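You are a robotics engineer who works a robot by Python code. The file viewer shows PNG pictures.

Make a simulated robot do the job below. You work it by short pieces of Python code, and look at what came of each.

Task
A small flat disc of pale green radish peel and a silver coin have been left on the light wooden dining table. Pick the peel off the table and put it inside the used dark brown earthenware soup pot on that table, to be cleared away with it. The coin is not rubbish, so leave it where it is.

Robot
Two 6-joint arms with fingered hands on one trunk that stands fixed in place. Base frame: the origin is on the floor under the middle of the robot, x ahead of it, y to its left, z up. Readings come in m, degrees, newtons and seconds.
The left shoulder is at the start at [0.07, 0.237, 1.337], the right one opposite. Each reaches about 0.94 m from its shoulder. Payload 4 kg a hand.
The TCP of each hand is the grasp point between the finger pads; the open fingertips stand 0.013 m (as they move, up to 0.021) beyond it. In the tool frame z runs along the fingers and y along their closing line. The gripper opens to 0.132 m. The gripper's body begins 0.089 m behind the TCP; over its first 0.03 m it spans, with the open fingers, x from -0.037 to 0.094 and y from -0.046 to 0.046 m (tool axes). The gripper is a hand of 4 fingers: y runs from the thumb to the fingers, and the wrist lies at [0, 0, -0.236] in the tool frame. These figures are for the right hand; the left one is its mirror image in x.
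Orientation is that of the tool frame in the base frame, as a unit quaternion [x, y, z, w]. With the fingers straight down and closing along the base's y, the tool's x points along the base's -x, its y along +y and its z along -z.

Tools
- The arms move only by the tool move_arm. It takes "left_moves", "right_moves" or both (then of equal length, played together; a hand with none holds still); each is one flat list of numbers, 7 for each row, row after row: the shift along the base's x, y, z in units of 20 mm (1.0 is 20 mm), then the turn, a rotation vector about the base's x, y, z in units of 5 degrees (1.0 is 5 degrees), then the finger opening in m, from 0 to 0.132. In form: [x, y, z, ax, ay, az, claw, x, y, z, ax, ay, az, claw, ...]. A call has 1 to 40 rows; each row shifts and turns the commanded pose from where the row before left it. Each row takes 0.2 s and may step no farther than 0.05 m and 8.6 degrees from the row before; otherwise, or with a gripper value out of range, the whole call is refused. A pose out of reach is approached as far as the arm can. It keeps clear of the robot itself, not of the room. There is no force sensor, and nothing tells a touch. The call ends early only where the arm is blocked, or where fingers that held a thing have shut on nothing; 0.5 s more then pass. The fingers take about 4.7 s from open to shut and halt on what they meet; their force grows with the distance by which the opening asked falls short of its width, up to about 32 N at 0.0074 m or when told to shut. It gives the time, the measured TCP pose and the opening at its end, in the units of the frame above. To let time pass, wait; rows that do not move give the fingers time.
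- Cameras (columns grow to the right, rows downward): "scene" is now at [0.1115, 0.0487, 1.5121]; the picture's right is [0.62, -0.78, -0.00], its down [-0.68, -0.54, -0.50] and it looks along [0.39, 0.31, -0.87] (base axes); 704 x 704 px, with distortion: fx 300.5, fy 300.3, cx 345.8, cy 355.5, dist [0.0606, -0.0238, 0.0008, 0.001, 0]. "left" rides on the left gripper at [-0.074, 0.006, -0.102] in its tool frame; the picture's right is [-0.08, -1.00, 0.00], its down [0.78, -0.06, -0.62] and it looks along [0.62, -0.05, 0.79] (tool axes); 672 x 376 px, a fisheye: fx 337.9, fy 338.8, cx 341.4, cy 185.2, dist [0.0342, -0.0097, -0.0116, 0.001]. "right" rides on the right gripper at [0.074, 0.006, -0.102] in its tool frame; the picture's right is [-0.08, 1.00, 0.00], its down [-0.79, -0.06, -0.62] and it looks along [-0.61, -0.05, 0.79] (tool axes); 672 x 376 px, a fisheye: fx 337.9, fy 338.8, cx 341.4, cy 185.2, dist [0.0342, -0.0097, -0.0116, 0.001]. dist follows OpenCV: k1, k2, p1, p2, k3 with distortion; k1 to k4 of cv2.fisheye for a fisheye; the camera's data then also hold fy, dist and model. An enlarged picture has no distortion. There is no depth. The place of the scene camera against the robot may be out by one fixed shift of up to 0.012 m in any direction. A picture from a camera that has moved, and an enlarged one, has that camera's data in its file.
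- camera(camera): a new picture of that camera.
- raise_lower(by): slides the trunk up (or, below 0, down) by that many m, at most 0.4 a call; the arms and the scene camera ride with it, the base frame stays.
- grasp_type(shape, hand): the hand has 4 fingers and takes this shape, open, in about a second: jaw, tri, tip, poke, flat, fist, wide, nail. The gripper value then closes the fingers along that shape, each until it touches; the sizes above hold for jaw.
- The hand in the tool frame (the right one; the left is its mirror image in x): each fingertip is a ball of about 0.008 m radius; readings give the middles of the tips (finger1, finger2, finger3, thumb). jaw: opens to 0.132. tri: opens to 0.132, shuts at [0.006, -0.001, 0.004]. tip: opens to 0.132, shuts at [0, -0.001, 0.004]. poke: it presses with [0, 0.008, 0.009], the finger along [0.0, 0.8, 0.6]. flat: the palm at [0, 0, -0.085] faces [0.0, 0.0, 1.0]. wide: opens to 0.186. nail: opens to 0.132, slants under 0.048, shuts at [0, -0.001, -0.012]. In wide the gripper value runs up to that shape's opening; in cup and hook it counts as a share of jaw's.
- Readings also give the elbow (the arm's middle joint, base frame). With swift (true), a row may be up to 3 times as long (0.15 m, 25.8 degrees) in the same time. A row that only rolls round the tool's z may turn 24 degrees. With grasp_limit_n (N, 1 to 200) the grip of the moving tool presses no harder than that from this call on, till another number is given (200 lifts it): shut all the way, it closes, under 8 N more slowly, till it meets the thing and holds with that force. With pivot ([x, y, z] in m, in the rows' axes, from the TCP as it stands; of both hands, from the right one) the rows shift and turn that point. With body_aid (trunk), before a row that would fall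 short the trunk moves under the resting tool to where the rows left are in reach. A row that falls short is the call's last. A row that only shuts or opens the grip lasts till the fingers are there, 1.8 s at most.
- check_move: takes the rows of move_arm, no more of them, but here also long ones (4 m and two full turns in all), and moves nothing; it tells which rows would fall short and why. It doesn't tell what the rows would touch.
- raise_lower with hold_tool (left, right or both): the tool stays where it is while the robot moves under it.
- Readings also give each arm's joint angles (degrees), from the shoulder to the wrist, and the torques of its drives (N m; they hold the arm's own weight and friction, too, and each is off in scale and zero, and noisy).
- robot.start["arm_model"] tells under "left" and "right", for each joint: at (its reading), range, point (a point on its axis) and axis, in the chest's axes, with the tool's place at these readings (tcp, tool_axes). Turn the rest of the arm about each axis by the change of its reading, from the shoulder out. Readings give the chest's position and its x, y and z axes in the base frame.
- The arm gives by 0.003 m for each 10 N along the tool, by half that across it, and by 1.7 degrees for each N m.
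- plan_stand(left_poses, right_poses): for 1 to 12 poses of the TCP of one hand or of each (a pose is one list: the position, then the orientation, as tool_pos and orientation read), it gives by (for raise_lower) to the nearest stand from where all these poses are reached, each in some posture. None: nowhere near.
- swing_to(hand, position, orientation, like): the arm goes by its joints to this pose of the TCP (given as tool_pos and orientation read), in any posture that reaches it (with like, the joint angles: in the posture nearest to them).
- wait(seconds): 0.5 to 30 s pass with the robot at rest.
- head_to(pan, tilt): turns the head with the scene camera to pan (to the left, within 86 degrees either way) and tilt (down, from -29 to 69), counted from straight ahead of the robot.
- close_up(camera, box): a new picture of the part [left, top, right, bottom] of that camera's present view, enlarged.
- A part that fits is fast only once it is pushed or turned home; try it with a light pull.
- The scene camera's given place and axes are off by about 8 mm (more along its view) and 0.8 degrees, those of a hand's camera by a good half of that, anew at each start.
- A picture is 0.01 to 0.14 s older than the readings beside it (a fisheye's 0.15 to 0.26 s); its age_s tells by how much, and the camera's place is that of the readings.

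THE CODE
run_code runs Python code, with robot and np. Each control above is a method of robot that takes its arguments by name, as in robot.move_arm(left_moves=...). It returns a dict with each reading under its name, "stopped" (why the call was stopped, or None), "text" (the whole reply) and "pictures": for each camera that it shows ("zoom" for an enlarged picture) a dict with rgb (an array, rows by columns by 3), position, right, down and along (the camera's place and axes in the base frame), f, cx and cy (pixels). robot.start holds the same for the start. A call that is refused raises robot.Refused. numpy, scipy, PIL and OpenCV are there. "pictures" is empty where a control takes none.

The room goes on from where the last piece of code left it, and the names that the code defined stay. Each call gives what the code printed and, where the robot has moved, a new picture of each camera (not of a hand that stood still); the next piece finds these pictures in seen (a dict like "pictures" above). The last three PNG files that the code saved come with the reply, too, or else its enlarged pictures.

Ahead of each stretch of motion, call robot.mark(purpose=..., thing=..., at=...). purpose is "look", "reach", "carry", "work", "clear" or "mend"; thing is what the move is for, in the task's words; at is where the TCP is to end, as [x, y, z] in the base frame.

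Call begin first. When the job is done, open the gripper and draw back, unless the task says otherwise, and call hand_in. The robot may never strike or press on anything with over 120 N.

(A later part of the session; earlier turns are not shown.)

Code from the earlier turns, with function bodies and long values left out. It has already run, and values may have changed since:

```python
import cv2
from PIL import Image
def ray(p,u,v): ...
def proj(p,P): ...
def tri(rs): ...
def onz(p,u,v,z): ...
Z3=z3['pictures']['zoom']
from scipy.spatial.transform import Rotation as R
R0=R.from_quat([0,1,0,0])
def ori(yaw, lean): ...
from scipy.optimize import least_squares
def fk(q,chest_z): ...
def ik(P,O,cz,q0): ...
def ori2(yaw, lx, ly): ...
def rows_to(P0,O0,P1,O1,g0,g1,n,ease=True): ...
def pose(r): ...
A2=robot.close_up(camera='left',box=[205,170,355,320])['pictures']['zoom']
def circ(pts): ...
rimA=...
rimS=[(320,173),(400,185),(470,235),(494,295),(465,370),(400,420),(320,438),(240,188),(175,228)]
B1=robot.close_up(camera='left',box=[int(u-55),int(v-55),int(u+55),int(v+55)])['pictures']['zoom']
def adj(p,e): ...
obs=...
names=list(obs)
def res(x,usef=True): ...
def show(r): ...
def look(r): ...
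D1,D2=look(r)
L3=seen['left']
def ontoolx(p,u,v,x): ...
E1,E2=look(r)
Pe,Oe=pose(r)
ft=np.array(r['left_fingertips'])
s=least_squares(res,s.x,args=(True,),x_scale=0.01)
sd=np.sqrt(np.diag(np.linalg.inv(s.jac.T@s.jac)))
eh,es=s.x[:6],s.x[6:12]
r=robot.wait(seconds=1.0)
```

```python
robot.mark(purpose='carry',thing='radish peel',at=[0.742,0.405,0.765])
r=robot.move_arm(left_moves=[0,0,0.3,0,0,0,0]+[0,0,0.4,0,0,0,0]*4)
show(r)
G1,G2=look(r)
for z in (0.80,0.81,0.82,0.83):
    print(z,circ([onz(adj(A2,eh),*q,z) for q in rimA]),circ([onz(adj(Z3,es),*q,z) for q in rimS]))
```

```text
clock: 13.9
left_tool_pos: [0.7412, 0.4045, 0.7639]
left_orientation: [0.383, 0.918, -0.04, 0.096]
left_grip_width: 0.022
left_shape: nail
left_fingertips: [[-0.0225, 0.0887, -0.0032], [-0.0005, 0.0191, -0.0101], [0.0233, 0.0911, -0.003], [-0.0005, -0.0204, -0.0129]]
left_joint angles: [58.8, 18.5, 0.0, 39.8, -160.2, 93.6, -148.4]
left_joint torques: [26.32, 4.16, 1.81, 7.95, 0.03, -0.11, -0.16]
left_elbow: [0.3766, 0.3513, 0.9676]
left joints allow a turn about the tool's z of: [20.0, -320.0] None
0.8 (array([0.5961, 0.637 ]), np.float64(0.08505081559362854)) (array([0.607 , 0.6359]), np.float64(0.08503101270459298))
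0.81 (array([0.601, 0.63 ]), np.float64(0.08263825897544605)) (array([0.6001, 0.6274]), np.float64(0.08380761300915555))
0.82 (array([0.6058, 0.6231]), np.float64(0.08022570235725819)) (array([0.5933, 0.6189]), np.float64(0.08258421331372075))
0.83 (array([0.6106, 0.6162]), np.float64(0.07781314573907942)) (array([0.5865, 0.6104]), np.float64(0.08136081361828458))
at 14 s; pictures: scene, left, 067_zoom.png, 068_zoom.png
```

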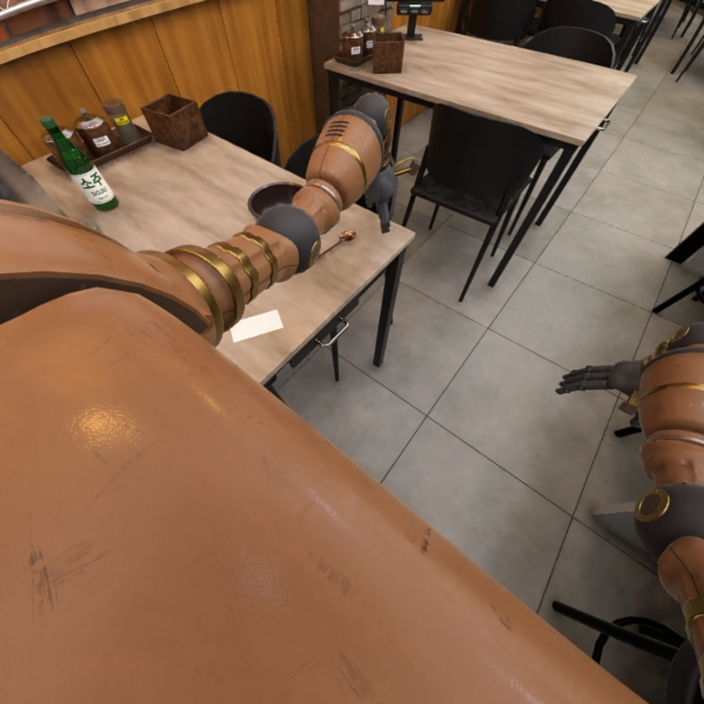

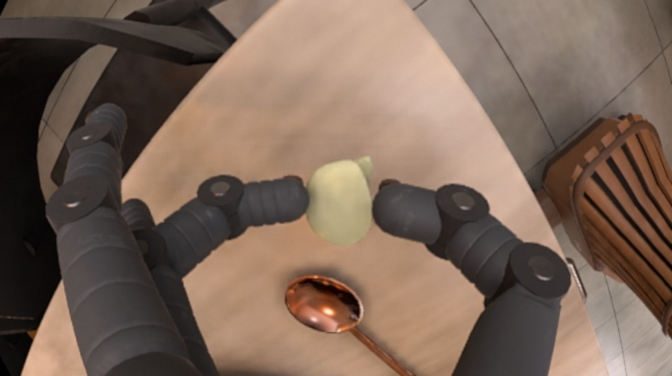

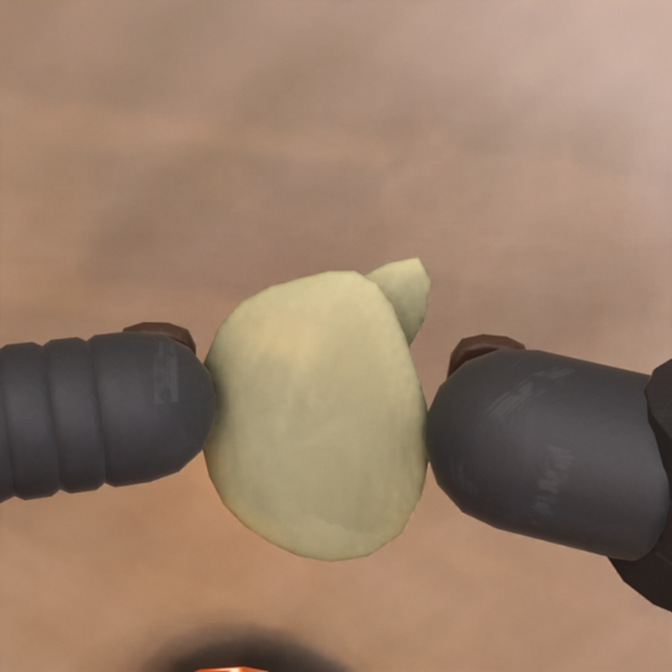

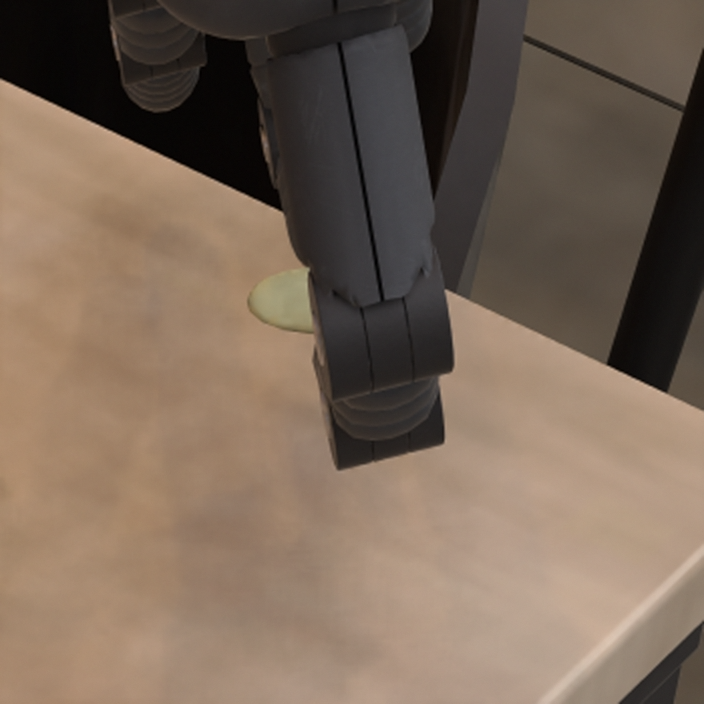

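```python
L4=seen['left'];Ph,Oh=pose(r)
print('open thumb',ontoolx(L3,553,275,-0.0125),'closed thumb',ontoolx(L4,463,201,-0.0115),ontoolx(L4,541,270,-0.0125))
print('f1 open',ontoolx(L3,58,144,-0.033),ontoolx(L3,58,212,-0.034),'closed',ontoolx(L4,88,136,-0.033),ontoolx(L4,69,201,-0.034))
print('f2',ontoolx(L4,140,247,-0.011),ontoolx(L4,220,189,-0.0105))
def chain(pts,rad):
    o=[]
    for a,b,ra,rb in zip(pts[:-1],pts[1:],rad[:-1],rad[1:]):
        for t in np.linspace(0,1,6): o.append(np.r_[np.array(a)*(1-t)+np.array(b)*t,ra*(1-t)+rb*t])
    return o
def X(p,x): return [x,p[1],p[2]]
sp=[]
sp+=chain([[0,-0.029,-0.0125],[0,-0.0475,-0.021],X(ontoolx(L3,553,275,-0.0125),0),[0,-0.035,-0.09]],[.011,.014,.016,.016])
sp+=chain([[0,-0.02,-0.0125],X(ontoolx(L4,463,201,-0.0115),0),X(ontoolx(L4,541,270,-0.0125),0),[0,-0.035,-0.09]],[.011,.014,.016,.016])
sp+=chain([[0,0.028,-0.012],[0,0.048,-0.0216],[0,0.068,-0.042],[0,0.035,-0.09]],[.01,.013,.014,.014])
for x in (-0.023,0.023):
    sp+=chain([[x,0.103,-0.012],[x,0.09,-0.03],[x,0.07,-0.052],[x,0.035,-0.09]],[.01,.012,.013,.013])
    sp+=chain([[x,0.088,-0.002],[x,0.079,-0.021],[x,0.065,-0.047],[x,0.035,-0.09]],[.01,.012,.013,.013])
for x in (-0.02,0,0.02):
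    sp+=chain([[x,-0.026,-0.105],[x,-0.026,-0.14]],[.022,.022])
sp.append([0,0,-0.008,0.012])
sp=np.array(sp)
prof=np.array([[0,0.748],[0.035,0.75],[0.056,0.762],[0.069,0.785],[0.073,0.812],[0.078,0.815],[0.084,0.81],[0.083,0.77],[0.09,0.745]])
pp=np.vstack([np.linspace(a,b,15) for a,b in zip(prof[:-1],prof[1:])])
pc=np.array([0.6005,0.629])
def clear(P,O):
    W=P+O.apply(sp[:,:3]);rz=np.c_[np.linalg.norm(W[:,:2]-pc,axis=1),W[:,2]]
    d=np.linalg.norm(rz[:,None]-pp[None],axis=2).min(1)-sp[:,3]
    return d.min(),int(d.argmin())
def ori3(yaw,roll): return R.from_euler('z',yaw,degrees=True)*R.from_euler('x',roll,degrees=True)*R0
dirv=np.array([np.sin(np.radians(45)),np.cos(np.radians(45))])
for roll in (0,15,20,25,30,35,40):
    O=ori3(-45,roll);s_=''
    for z in (0.78,0.79,0.80,0.81,0.82):
        best=max((clear(np.r_[pc+dirv*o,z],O)[0],o) for o in np.arange(-0.04,0.04,0.002))
        s_+=f' | z{z}: {best[0]*1000:.0f}mm @{best[1]*1000:.0f}'
    print(roll,s_)
```

```text
open thumb [-0.0125 -0.0586 -0.053 ] closed thumb [-0.0115 -0.0402 -0.0238] [-0.0125 -0.0574 -0.056 ]
f1 open [-0.033   0.0894 -0.0319] [-0.034   0.0651 -0.0607] closed [-0.033   0.0879 -0.0286] [-0.034   0.0712 -0.0609]
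f2 [-0.011   0.0611 -0.0532] [-0.0105  0.0439 -0.0238]
0  | z0.78: -10mm @10 | z0.79: -4mm @10 | z0.8: 2mm @12 | z0.81: 9mm @14 | z0.82: 16mm @18
15  | z0.78: -0mm @18 | z0.79: 7mm @16 | z0.8: 13mm @16 | z0.81: 21mm @18 | z0.82: 28mm @20
20  | z0.78: 3mm @20 | z0.79: 7mm @22 | z0.8: 14mm @24 | z0.81: 20mm @24 | z0.82: 28mm @26
25  | z0.78: 4mm @24 | z0.79: 7mm @26 | z0.8: 13mm @30 | z0.81: 19mm @32 | z0.82: 27mm @32
30  | z0.78: 5mm @28 | z0.79: 9mm @30 | z0.8: 14mm @34 | z0.81: 19mm @36 | z0.82: 26mm @38
35  | z0.78: 6mm @32 | z0.79: 10mm @34 | z0.8: 14mm @36 | z0.81: 18mm @38 | z0.82: 21mm @38
40  | z0.78: 3mm @38 | z0.79: 11mm @38 | z0.8: 14mm @38 | z0.81: 15mm @38 | z0.82: 18mm @38
at 14 s; pictures: none, as the robot has not moved
```

```python
Op=ori3(-45,22)
Pin=np.r_[pc+dirv*0.024,0.795]
Pab=np.r_[pc+dirv*0.016,0.85]
def bez(Ps,O0,O1,g0,g1,n):
    t=np.linspace(0,1,n+1);s=(1-np.cos(np.pi*t))/2*0.7+0.3*t
    Ps=np.array(Ps)
    pts=np.array([(1-u)**3*Ps[0]+3*u*(1-u)**2*Ps[1]+3*u*u*(1-u)*Ps[2]+u**3*Ps[3] for u in s])
    rv=(O1*O0.inv()).as_rotvec(degrees=True);rows=[]
    for i in range(n): rows+=list((pts[i+1]-pts[i])/0.02)+list(rv*(s[i+1]-s[i])/5)+[g0+(g1-g0)*t[i+1]]
    return [float(x) for x in rows],pts,[R.from_rotvec(rv*u,degrees=True)*O0 for u in s]
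rows,pts,Os=bez([Ph,Ph+[-0.01,0.015,0.09],Pab+[0.045,-0.085,0.03],Pab],Oh,Op,0,0,16)
q=np.array(r['left_joint angles'])
for P,O in zip(pts,Os):
    q,e=ik(P,O,1.1164,q);print(P,round(clear(P,O)[0],3),np.round(q),round(e,4),fk(q,1.1164)[2][3])
rows2=rows_to(Pab,Op,Pin,Op,0,0,5)
print([round(clear(Pab+(Pin-Pab)*u,Op)[0],3) for u in np.linspace(0,1,6)])
print(robot.check_move(left_moves=rows+rows2)['text'])
```

```text
[0.7412 0.4045 0.7639] 0.126 [  59.   18.    0.   40. -160.   94. -148.] 0.0 [0.3767 0.3499 0.9676]
[0.7403 0.4059 0.7707] 0.126 [  58.   19.    0.   42. -160.   95. -148.] 0.0 [0.3755 0.3505 0.9655]
[0.7385 0.4088 0.7804] 0.125 [  58.   19.    0.   44. -161.   96. -147.] 0.0 [0.3736 0.3518 0.9627]
[0.7353 0.4142 0.7925] 0.122 [  57.   19.    0.   48. -162.   98. -147.] 0.0 [0.371  0.3545 0.9596]
[0.7303 0.4229 0.8058] 0.117 [  56.   20.    0.   51. -162.  100. -147.] 0.0 [0.3674 0.359  0.9563]
[0.7232 0.4356 0.8194] 0.108 [  55.   21.    0.   55. -162.  102. -147.] 0.0 [0.3625 0.366  0.9529]
[0.7138 0.4523 0.8322] 0.097 [  54.   23.    0.   59. -163.  104. -147.] 0.0 [0.356  0.3758 0.9495]
[0.7025 0.4728 0.8433] 0.084 [  53.   25.    0.   62. -162.  106. -147.] 0.0 [0.3476 0.3883 0.9461]
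[0.6896 0.4962 0.8519] 0.074 [  51.   28.    0.   66. -161.  106. -148.] 0.0 [0.337  0.4032 0.9431]
[0.676  0.5211 0.8579] 0.061 [  50.   31.    0.   68. -160.  107. -149.] 0.0 [0.3244 0.4194 0.9405]
[0.6624 0.5462 0.8611] 0.047 [  48.   34.    0.   71. -159.  106. -149.] 0.0 [0.3103 0.436  0.9386]
[0.6495 0.5699 0.8619] 0.04 [  45.   37.    0.   72. -157.  105. -150.] 0.0 [0.2955 0.4517 0.9375]
[0.638  0.5912 0.8606] 0.037 [  43.   40.    0.   74. -156.  103. -150.] 0.0 [0.281  0.4655 0.937 ]
[0.6284 0.6092 0.8581] 0.038 [  41.   42.    0.   75. -154.  102. -150.] 0.0 [0.2679 0.4769 0.9369]
[0.6208 0.6234 0.8551] 0.04 [  39.   44.    0.   75. -153.  100. -150.] 0.0 [0.2569 0.4857 0.9371]
[0.6153 0.6337 0.8522] 0.04 [  38.   45.    0.   76. -152.   99. -150.] 0.0 [0.2486 0.4919 0.9373]
[0.6118 0.6403 0.85  ] 0.04 [  37.   46.    0.   76. -152.   98. -150.] 0.0 [0.2432 0.4957 0.9375]
[np.float64(0.04), np.float64(0.034), np.float64(0.027), np.float64(0.021), np.float64(0.014), np.float64(0.009)]
every row is in reach
left fingertips at the last pose, as now bent (base frame): [[0.692, 0.688, 0.833], [0.627, 0.656, 0.814], [0.66, 0.722, 0.833], [0.601, 0.629, 0.801]]
at 14 s; pictures: scene
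```

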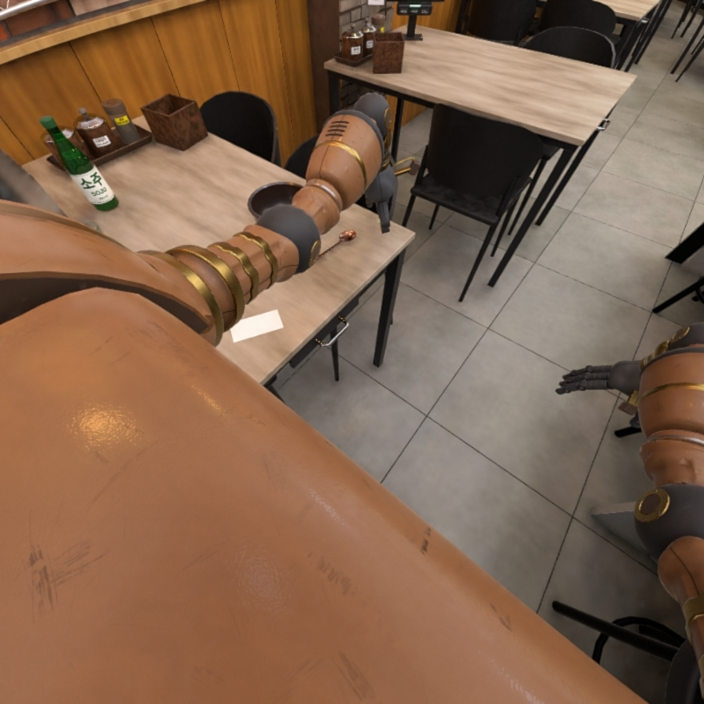

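```python
n=16;t=np.linspace(0,1,n+1);s1=((1-np.cos(np.pi*t))/2*0.7+0.3*t)**1.7
rv=(Op*Oh.inv()).as_rotvec(degrees=True)
M=np.array(rows).reshape(-1,7);M[:,3:6]=np.diff(s1)[:,None]*rv/5
rowsb=[float(x) for x in M.ravel()]
c=robot.check_move(left_moves=rowsb)['text'];print(c)
if c.startswith('every row'):
    robot.mark(purpose='carry',thing='radish peel',at=[float(x) for x in Pin])
    r=robot.move_arm(left_moves=rowsb)
    show(r)
    L5=robot.camera(camera='left')['pictures']['left']
    im=cv2.resize(L5['rgb'],None,fx=2,fy=2,interpolation=cv2.INTER_CUBIC)
    for rad,col in ((0.083,(0,255,0)),(0.074,(255,0,0))):
        for a in np.radians(np.arange(0,360,6)):
            u,v=proj(adj(L5,eh),np.r_[pc+rad*np.array([np.cos(a),np.sin(a)]),0.812]);cv2.circle(im,(int(2*u),int(2*v)),2,col,-1)
    Image.fromarray(im).save('over.png')
```

```text
every row is in reach
left fingertips at the last pose, as now bent (base frame): [[0.686, 0.682, 0.888], [0.622, 0.651, 0.869], [0.655, 0.716, 0.888], [0.595, 0.624, 0.856]]
clock: 17.6
left_tool_pos: [0.6094, 0.6437, 0.8496]
left_orientation: [0.374, 0.908, 0.176, 0.072]
left_grip_width: 0.022
left_shape: nail
left_fingertips: [[-0.0225, 0.0916, -0.0027], [-0.0008, 0.0172, -0.0124], [0.0229, 0.0921, -0.0035], [0.0007, -0.0214, -0.0115]]
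left_joint angles: [36.6, 46.8, 0.0, 75.9, -151.3, 97.7, -149.8]
left_joint torques: [18.33, 12.5, 1.91, 6.58, -0.24, -0.25, -0.1]
left_elbow: [0.2434, 0.4983, 0.9394]
left joints allow a turn about the tool's z of: [20.0, -320.0] None
at 18 s; pictures: scene, left, over.png
```

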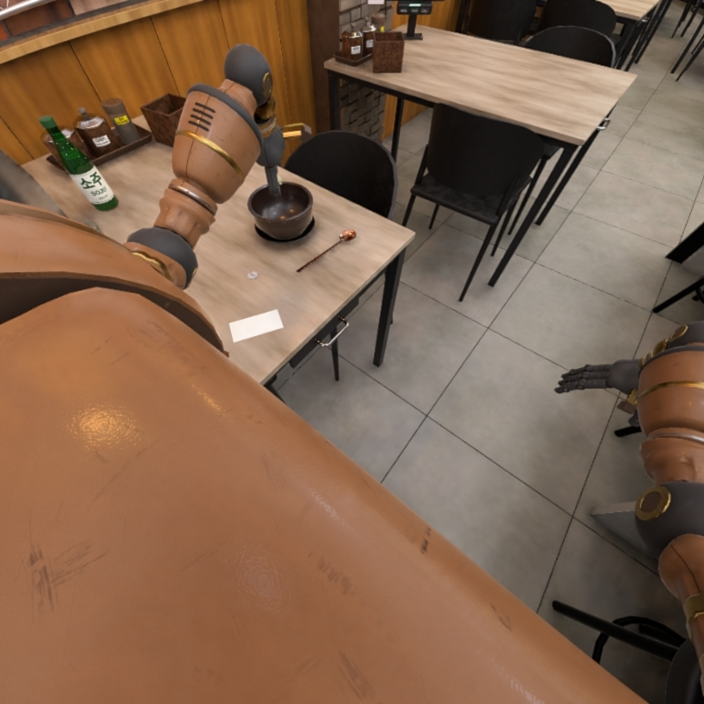

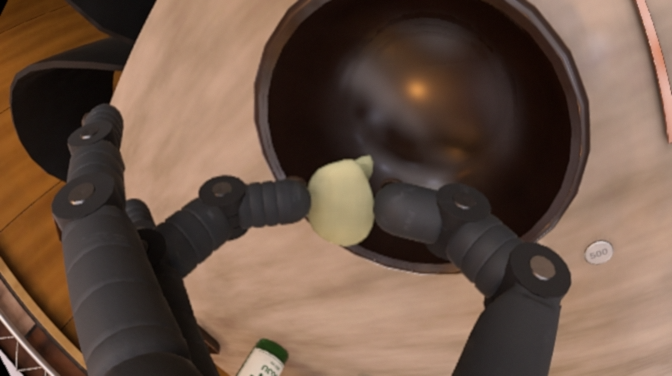

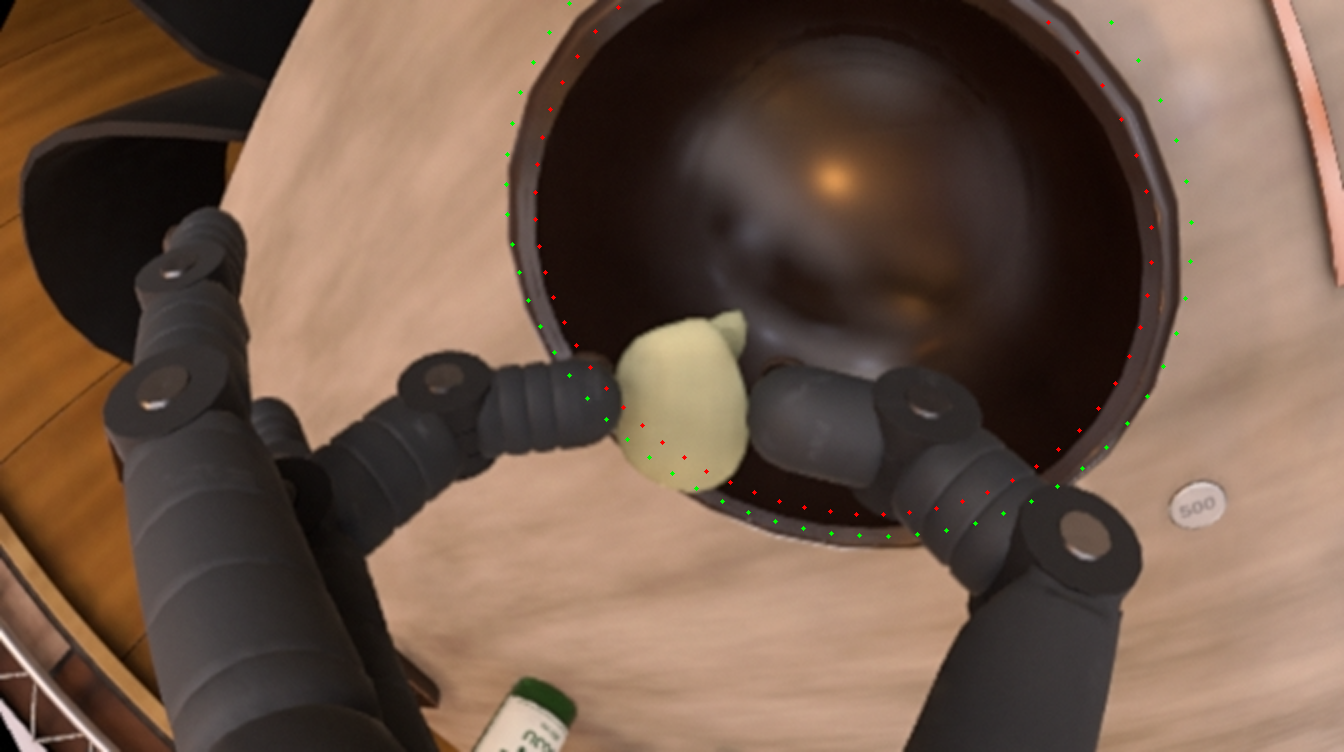

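```python
rimL=[(575,5),(530,85),(511,190),(522,290),(552,350),(700,502),(780,535),(880,548),(1085,470),(1150,385),(1180,280),(1172,180),(1140,100),(1070,15)]
for z in (0.80,0.805,0.81,0.815,0.82):
    print(z,circ([onz(adj(A2,eh),*q,z) for q in rimA]),circ([onz(adj(L5,eh),q[0]/2,q[1]/2,z) for q in rimL]))
print('coin',onz(adj(L5,eh),599,252,0.731))
pc=circ([onz(adj(L5,eh),q[0]/2,q[1]/2,0.809) for q in rimL])[0]
for z in (0.79,0.795,0.80):
    print(z,[(o,round(clear(np.r_[pc+dirv*o,z],Op)[0],4)) for o in (0.018,0.021,0.024,0.027)])
```

```text
0.8 (array([0.5961, 0.637 ]), np.float64(0.08505081559362854)) (array([0.5932, 0.6383]), np.float64(0.09008308411295177))
0.805 (array([0.5986, 0.6335]), np.float64(0.08384453728453624)) (array([0.5948, 0.6359]), np.float64(0.08703593159352903))
0.81 (array([0.601, 0.63 ]), np.float64(0.08263825897544605)) (array([0.5965, 0.6334]), np.float64(0.08398877907410719))
0.815 (array([0.6034, 0.6266]), np.float64(0.08143198066634988)) (array([0.5981, 0.631 ]), np.float64(0.08094162655468601))
0.82 (array([0.6058, 0.6231]), np.float64(0.08022570235725819)) (array([0.5998, 0.6286]), np.float64(0.07789447403526592))
coin [0.4144 0.571  0.731 ]
0.79 [(0.018, np.float64(0.0016)), (0.021, np.float64(0.0045)), (0.024, np.float64(0.0074)), (0.027, np.float64(0.0055))]
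0.795 [(0.018, np.float64(0.0036)), (0.021, np.float64(0.0063)), (0.024, np.float64(0.009)), (0.027, np.float64(0.0093))]
0.8 [(0.018, np.float64(0.0067)), (0.021, np.float64(0.009)), (0.024, np.float64(0.0114)), (0.027, np.float64(0.0131))]
at 18 s; pictures: none, as the robot has not moved
```

```python
pc=np.array([0.598,0.632])
Pin=np.r_[pc+dirv*0.026,0.798]
P,O=pose(r)
robot.mark(purpose='carry',thing='radish peel',at=[float(x) for x in Pin])
r=robot.move_arm(left_moves=rows_to(P,O,Pin,O,0,0,6))
show(r)
if r['stopped'] is None and np.linalg.norm(pose(r)[0]-Pin)<0.006:
    robot.mark(purpose='clear',thing='radish peel',at=[float(x) for x in Pin])
    r=robot.move_arm(left_moves=[0,0,0,0,0,0,0.04])
    show(r)
    H1=robot.close_up(camera='scene',box=[235,160,325,250])
```

```text
clock: 19.5
left_tool_pos: [0.6188, 0.6479, 0.7987]
left_orientation: [0.377, 0.907, 0.176, 0.072]
left_grip_width: 0.022
left_shape: nail
left_fingertips: [[-0.0225, 0.0916, -0.0027], [-0.0008, 0.0172, -0.0124], [0.0229, 0.0921, -0.0035], [0.0007, -0.0214, -0.0115]]
left_joint angles: [34.5, 44.3, 0.0, 71.0, -153.3, 91.1, -151.1]
left_joint torques: [18.21, 13.31, 1.71, 6.62, -0.28, -0.27, -0.08]
left_elbow: [0.2412, 0.4852, 0.9251]
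left joints allow a turn about the tool's z of: [20.0, -320.0] None
clock: 21.2
left_tool_pos: [0.6192, 0.647, 0.7987]
left_orientation: [0.377, 0.907, 0.176, 0.072]
left_grip_width: 0.0392
left_shape: nail
left_fingertips: [[-0.0234, 0.1005, -0.0104], [-0.0001, 0.0274, -0.0116], [0.0225, 0.0988, -0.0085], [0.0, -0.0301, -0.0121]]
left_joint angles: [34.6, 44.3, 0.0, 71.1, -153.4, 91.2, -151.0]
left_joint torques: [18.36, 12.71, 2.01, 6.46, -0.3, -0.33, -0.14]
left_elbow: [0.2412, 0.4852, 0.9251]
left joints allow a turn about the tool's z of: [20.0, -320.0] None
at 21 s; pictures: scene, right, left, 078_zoom.png
```

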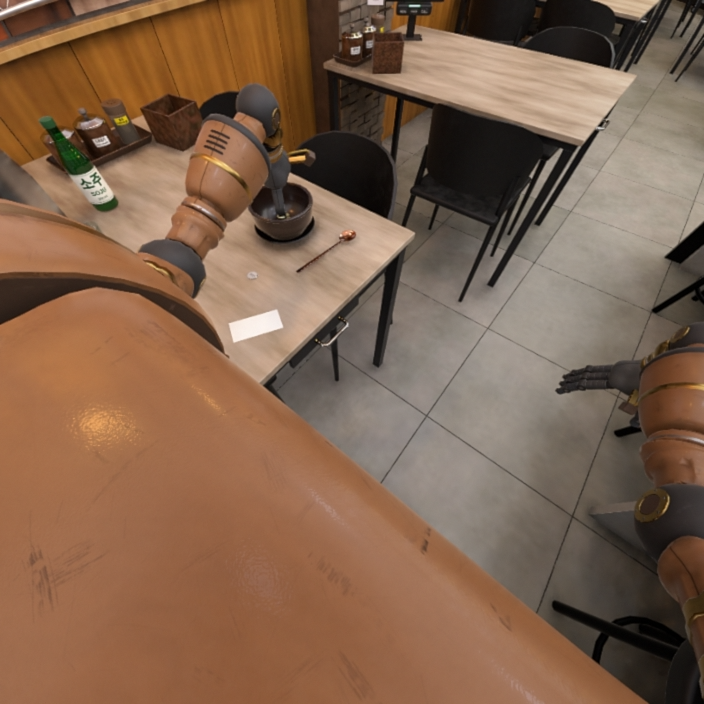

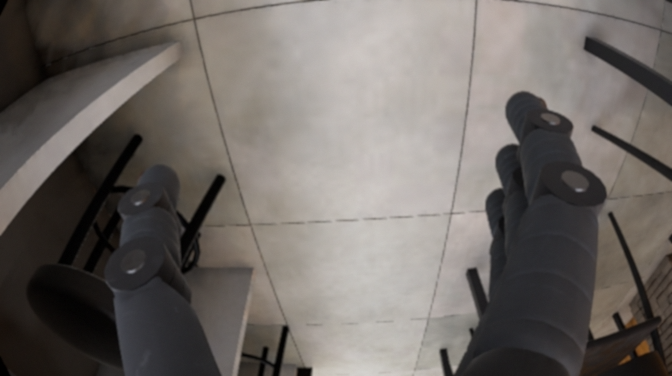

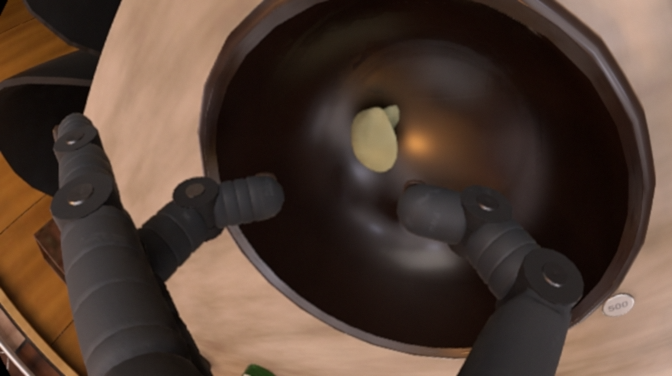

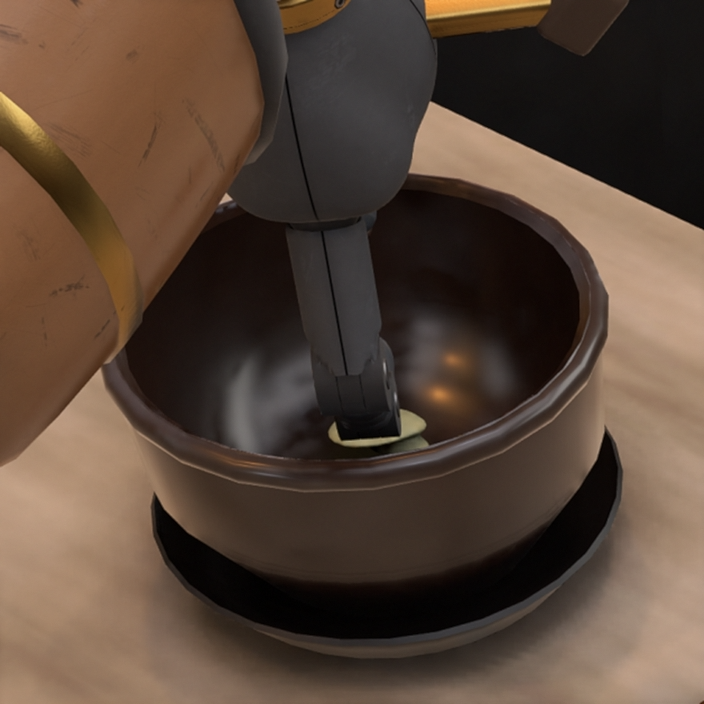

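```python
P,O=pose(r)
Pend=P+[-0.008,-0.008,0.14]
rows,pts,Os=bez([P,P+[0,0,0.05],P+[0,0,0.1],Pend],O,O,0.04,0.04,12)
M=np.array(rows).reshape(-1,7);M[5:,6]=np.linspace(0.055,0.132,7)
rows=[float(x) for x in M.ravel()]
c=robot.check_move(left_moves=rows)['text'];print(c,pts[:,2])
if c.startswith('every row'):
    robot.mark(purpose='clear',thing='soup pot',at=[float(x) for x in Pend])
    r=robot.move_arm(left_moves=rows,grasp_limit_n=200)
    show(r)
    J1=robot.close_up(camera='scene',box=[220,150,420,350])['pictures']['zoom']
    J2=robot.close_up(camera='scene',box=[235,160,325,250])['pictures']['zoom']
    print('coin expected at',proj(adj(J1,es),s.x[13:16]))
```

```text
every row is in reach
left fingertips at the last pose, as now bent (base frame): [[0.69, 0.686, 0.987], [0.627, 0.655, 0.961], [0.657, 0.718, 0.985], [0.588, 0.617, 0.94]] [0.7987 0.8042 0.8132 0.8253 0.8397 0.8558 0.8724 0.8887 0.9036 0.9165
 0.9268 0.9342 0.9387]
clock: 24.1
left_tool_pos: [0.611, 0.639, 0.9399]
left_orientation: [0.377, 0.907, 0.176, 0.072]
left_grip_width: 0.1239
left_shape: nail
left_fingertips: [[-0.0234, 0.1005, -0.0104], [-0.0002, 0.0742, 0.0053], [0.023, 0.0978, -0.0077], [0.0004, -0.0723, 0.0047]]
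left_joint angles: [47.3, 46.6, 0.0, 76.4, -154.0, 108.0, -153.1]
left_joint torques: [18.35, 10.68, 1.88, 5.69, -0.31, -0.29, -0.14]
left_elbow: [0.2726, 0.4993, 0.9756]
left joints allow a turn about the tool's z of: [20.0, -320.0] None
coin expected at [114.7112 434.8477]
at 24 s; pictures: scene, left, 082_zoom.png, 083_zoom.png
```

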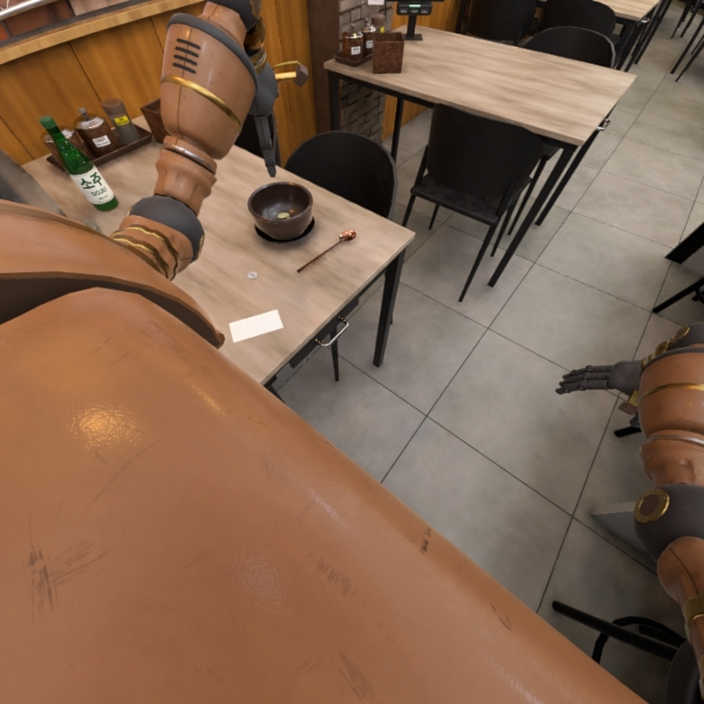

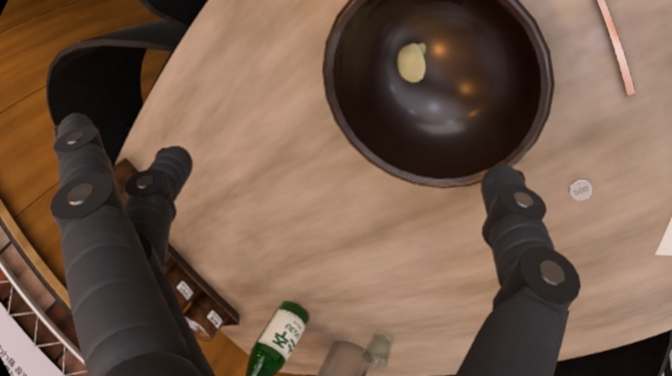

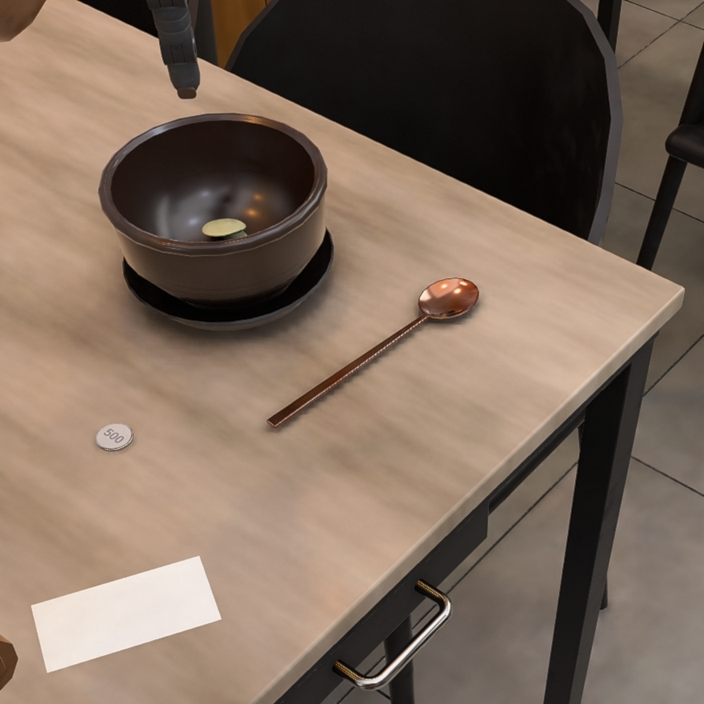

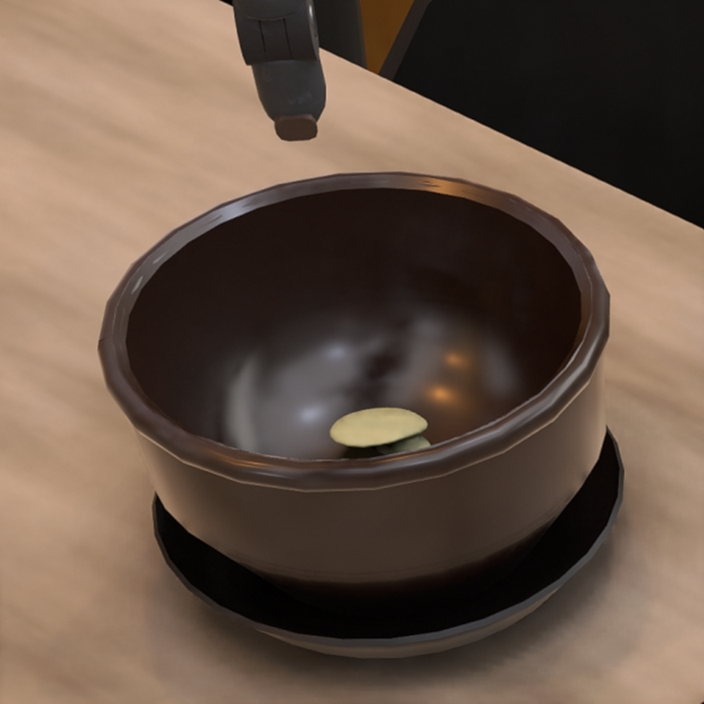

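Request:
hand_in()

```text
Handed in.
```

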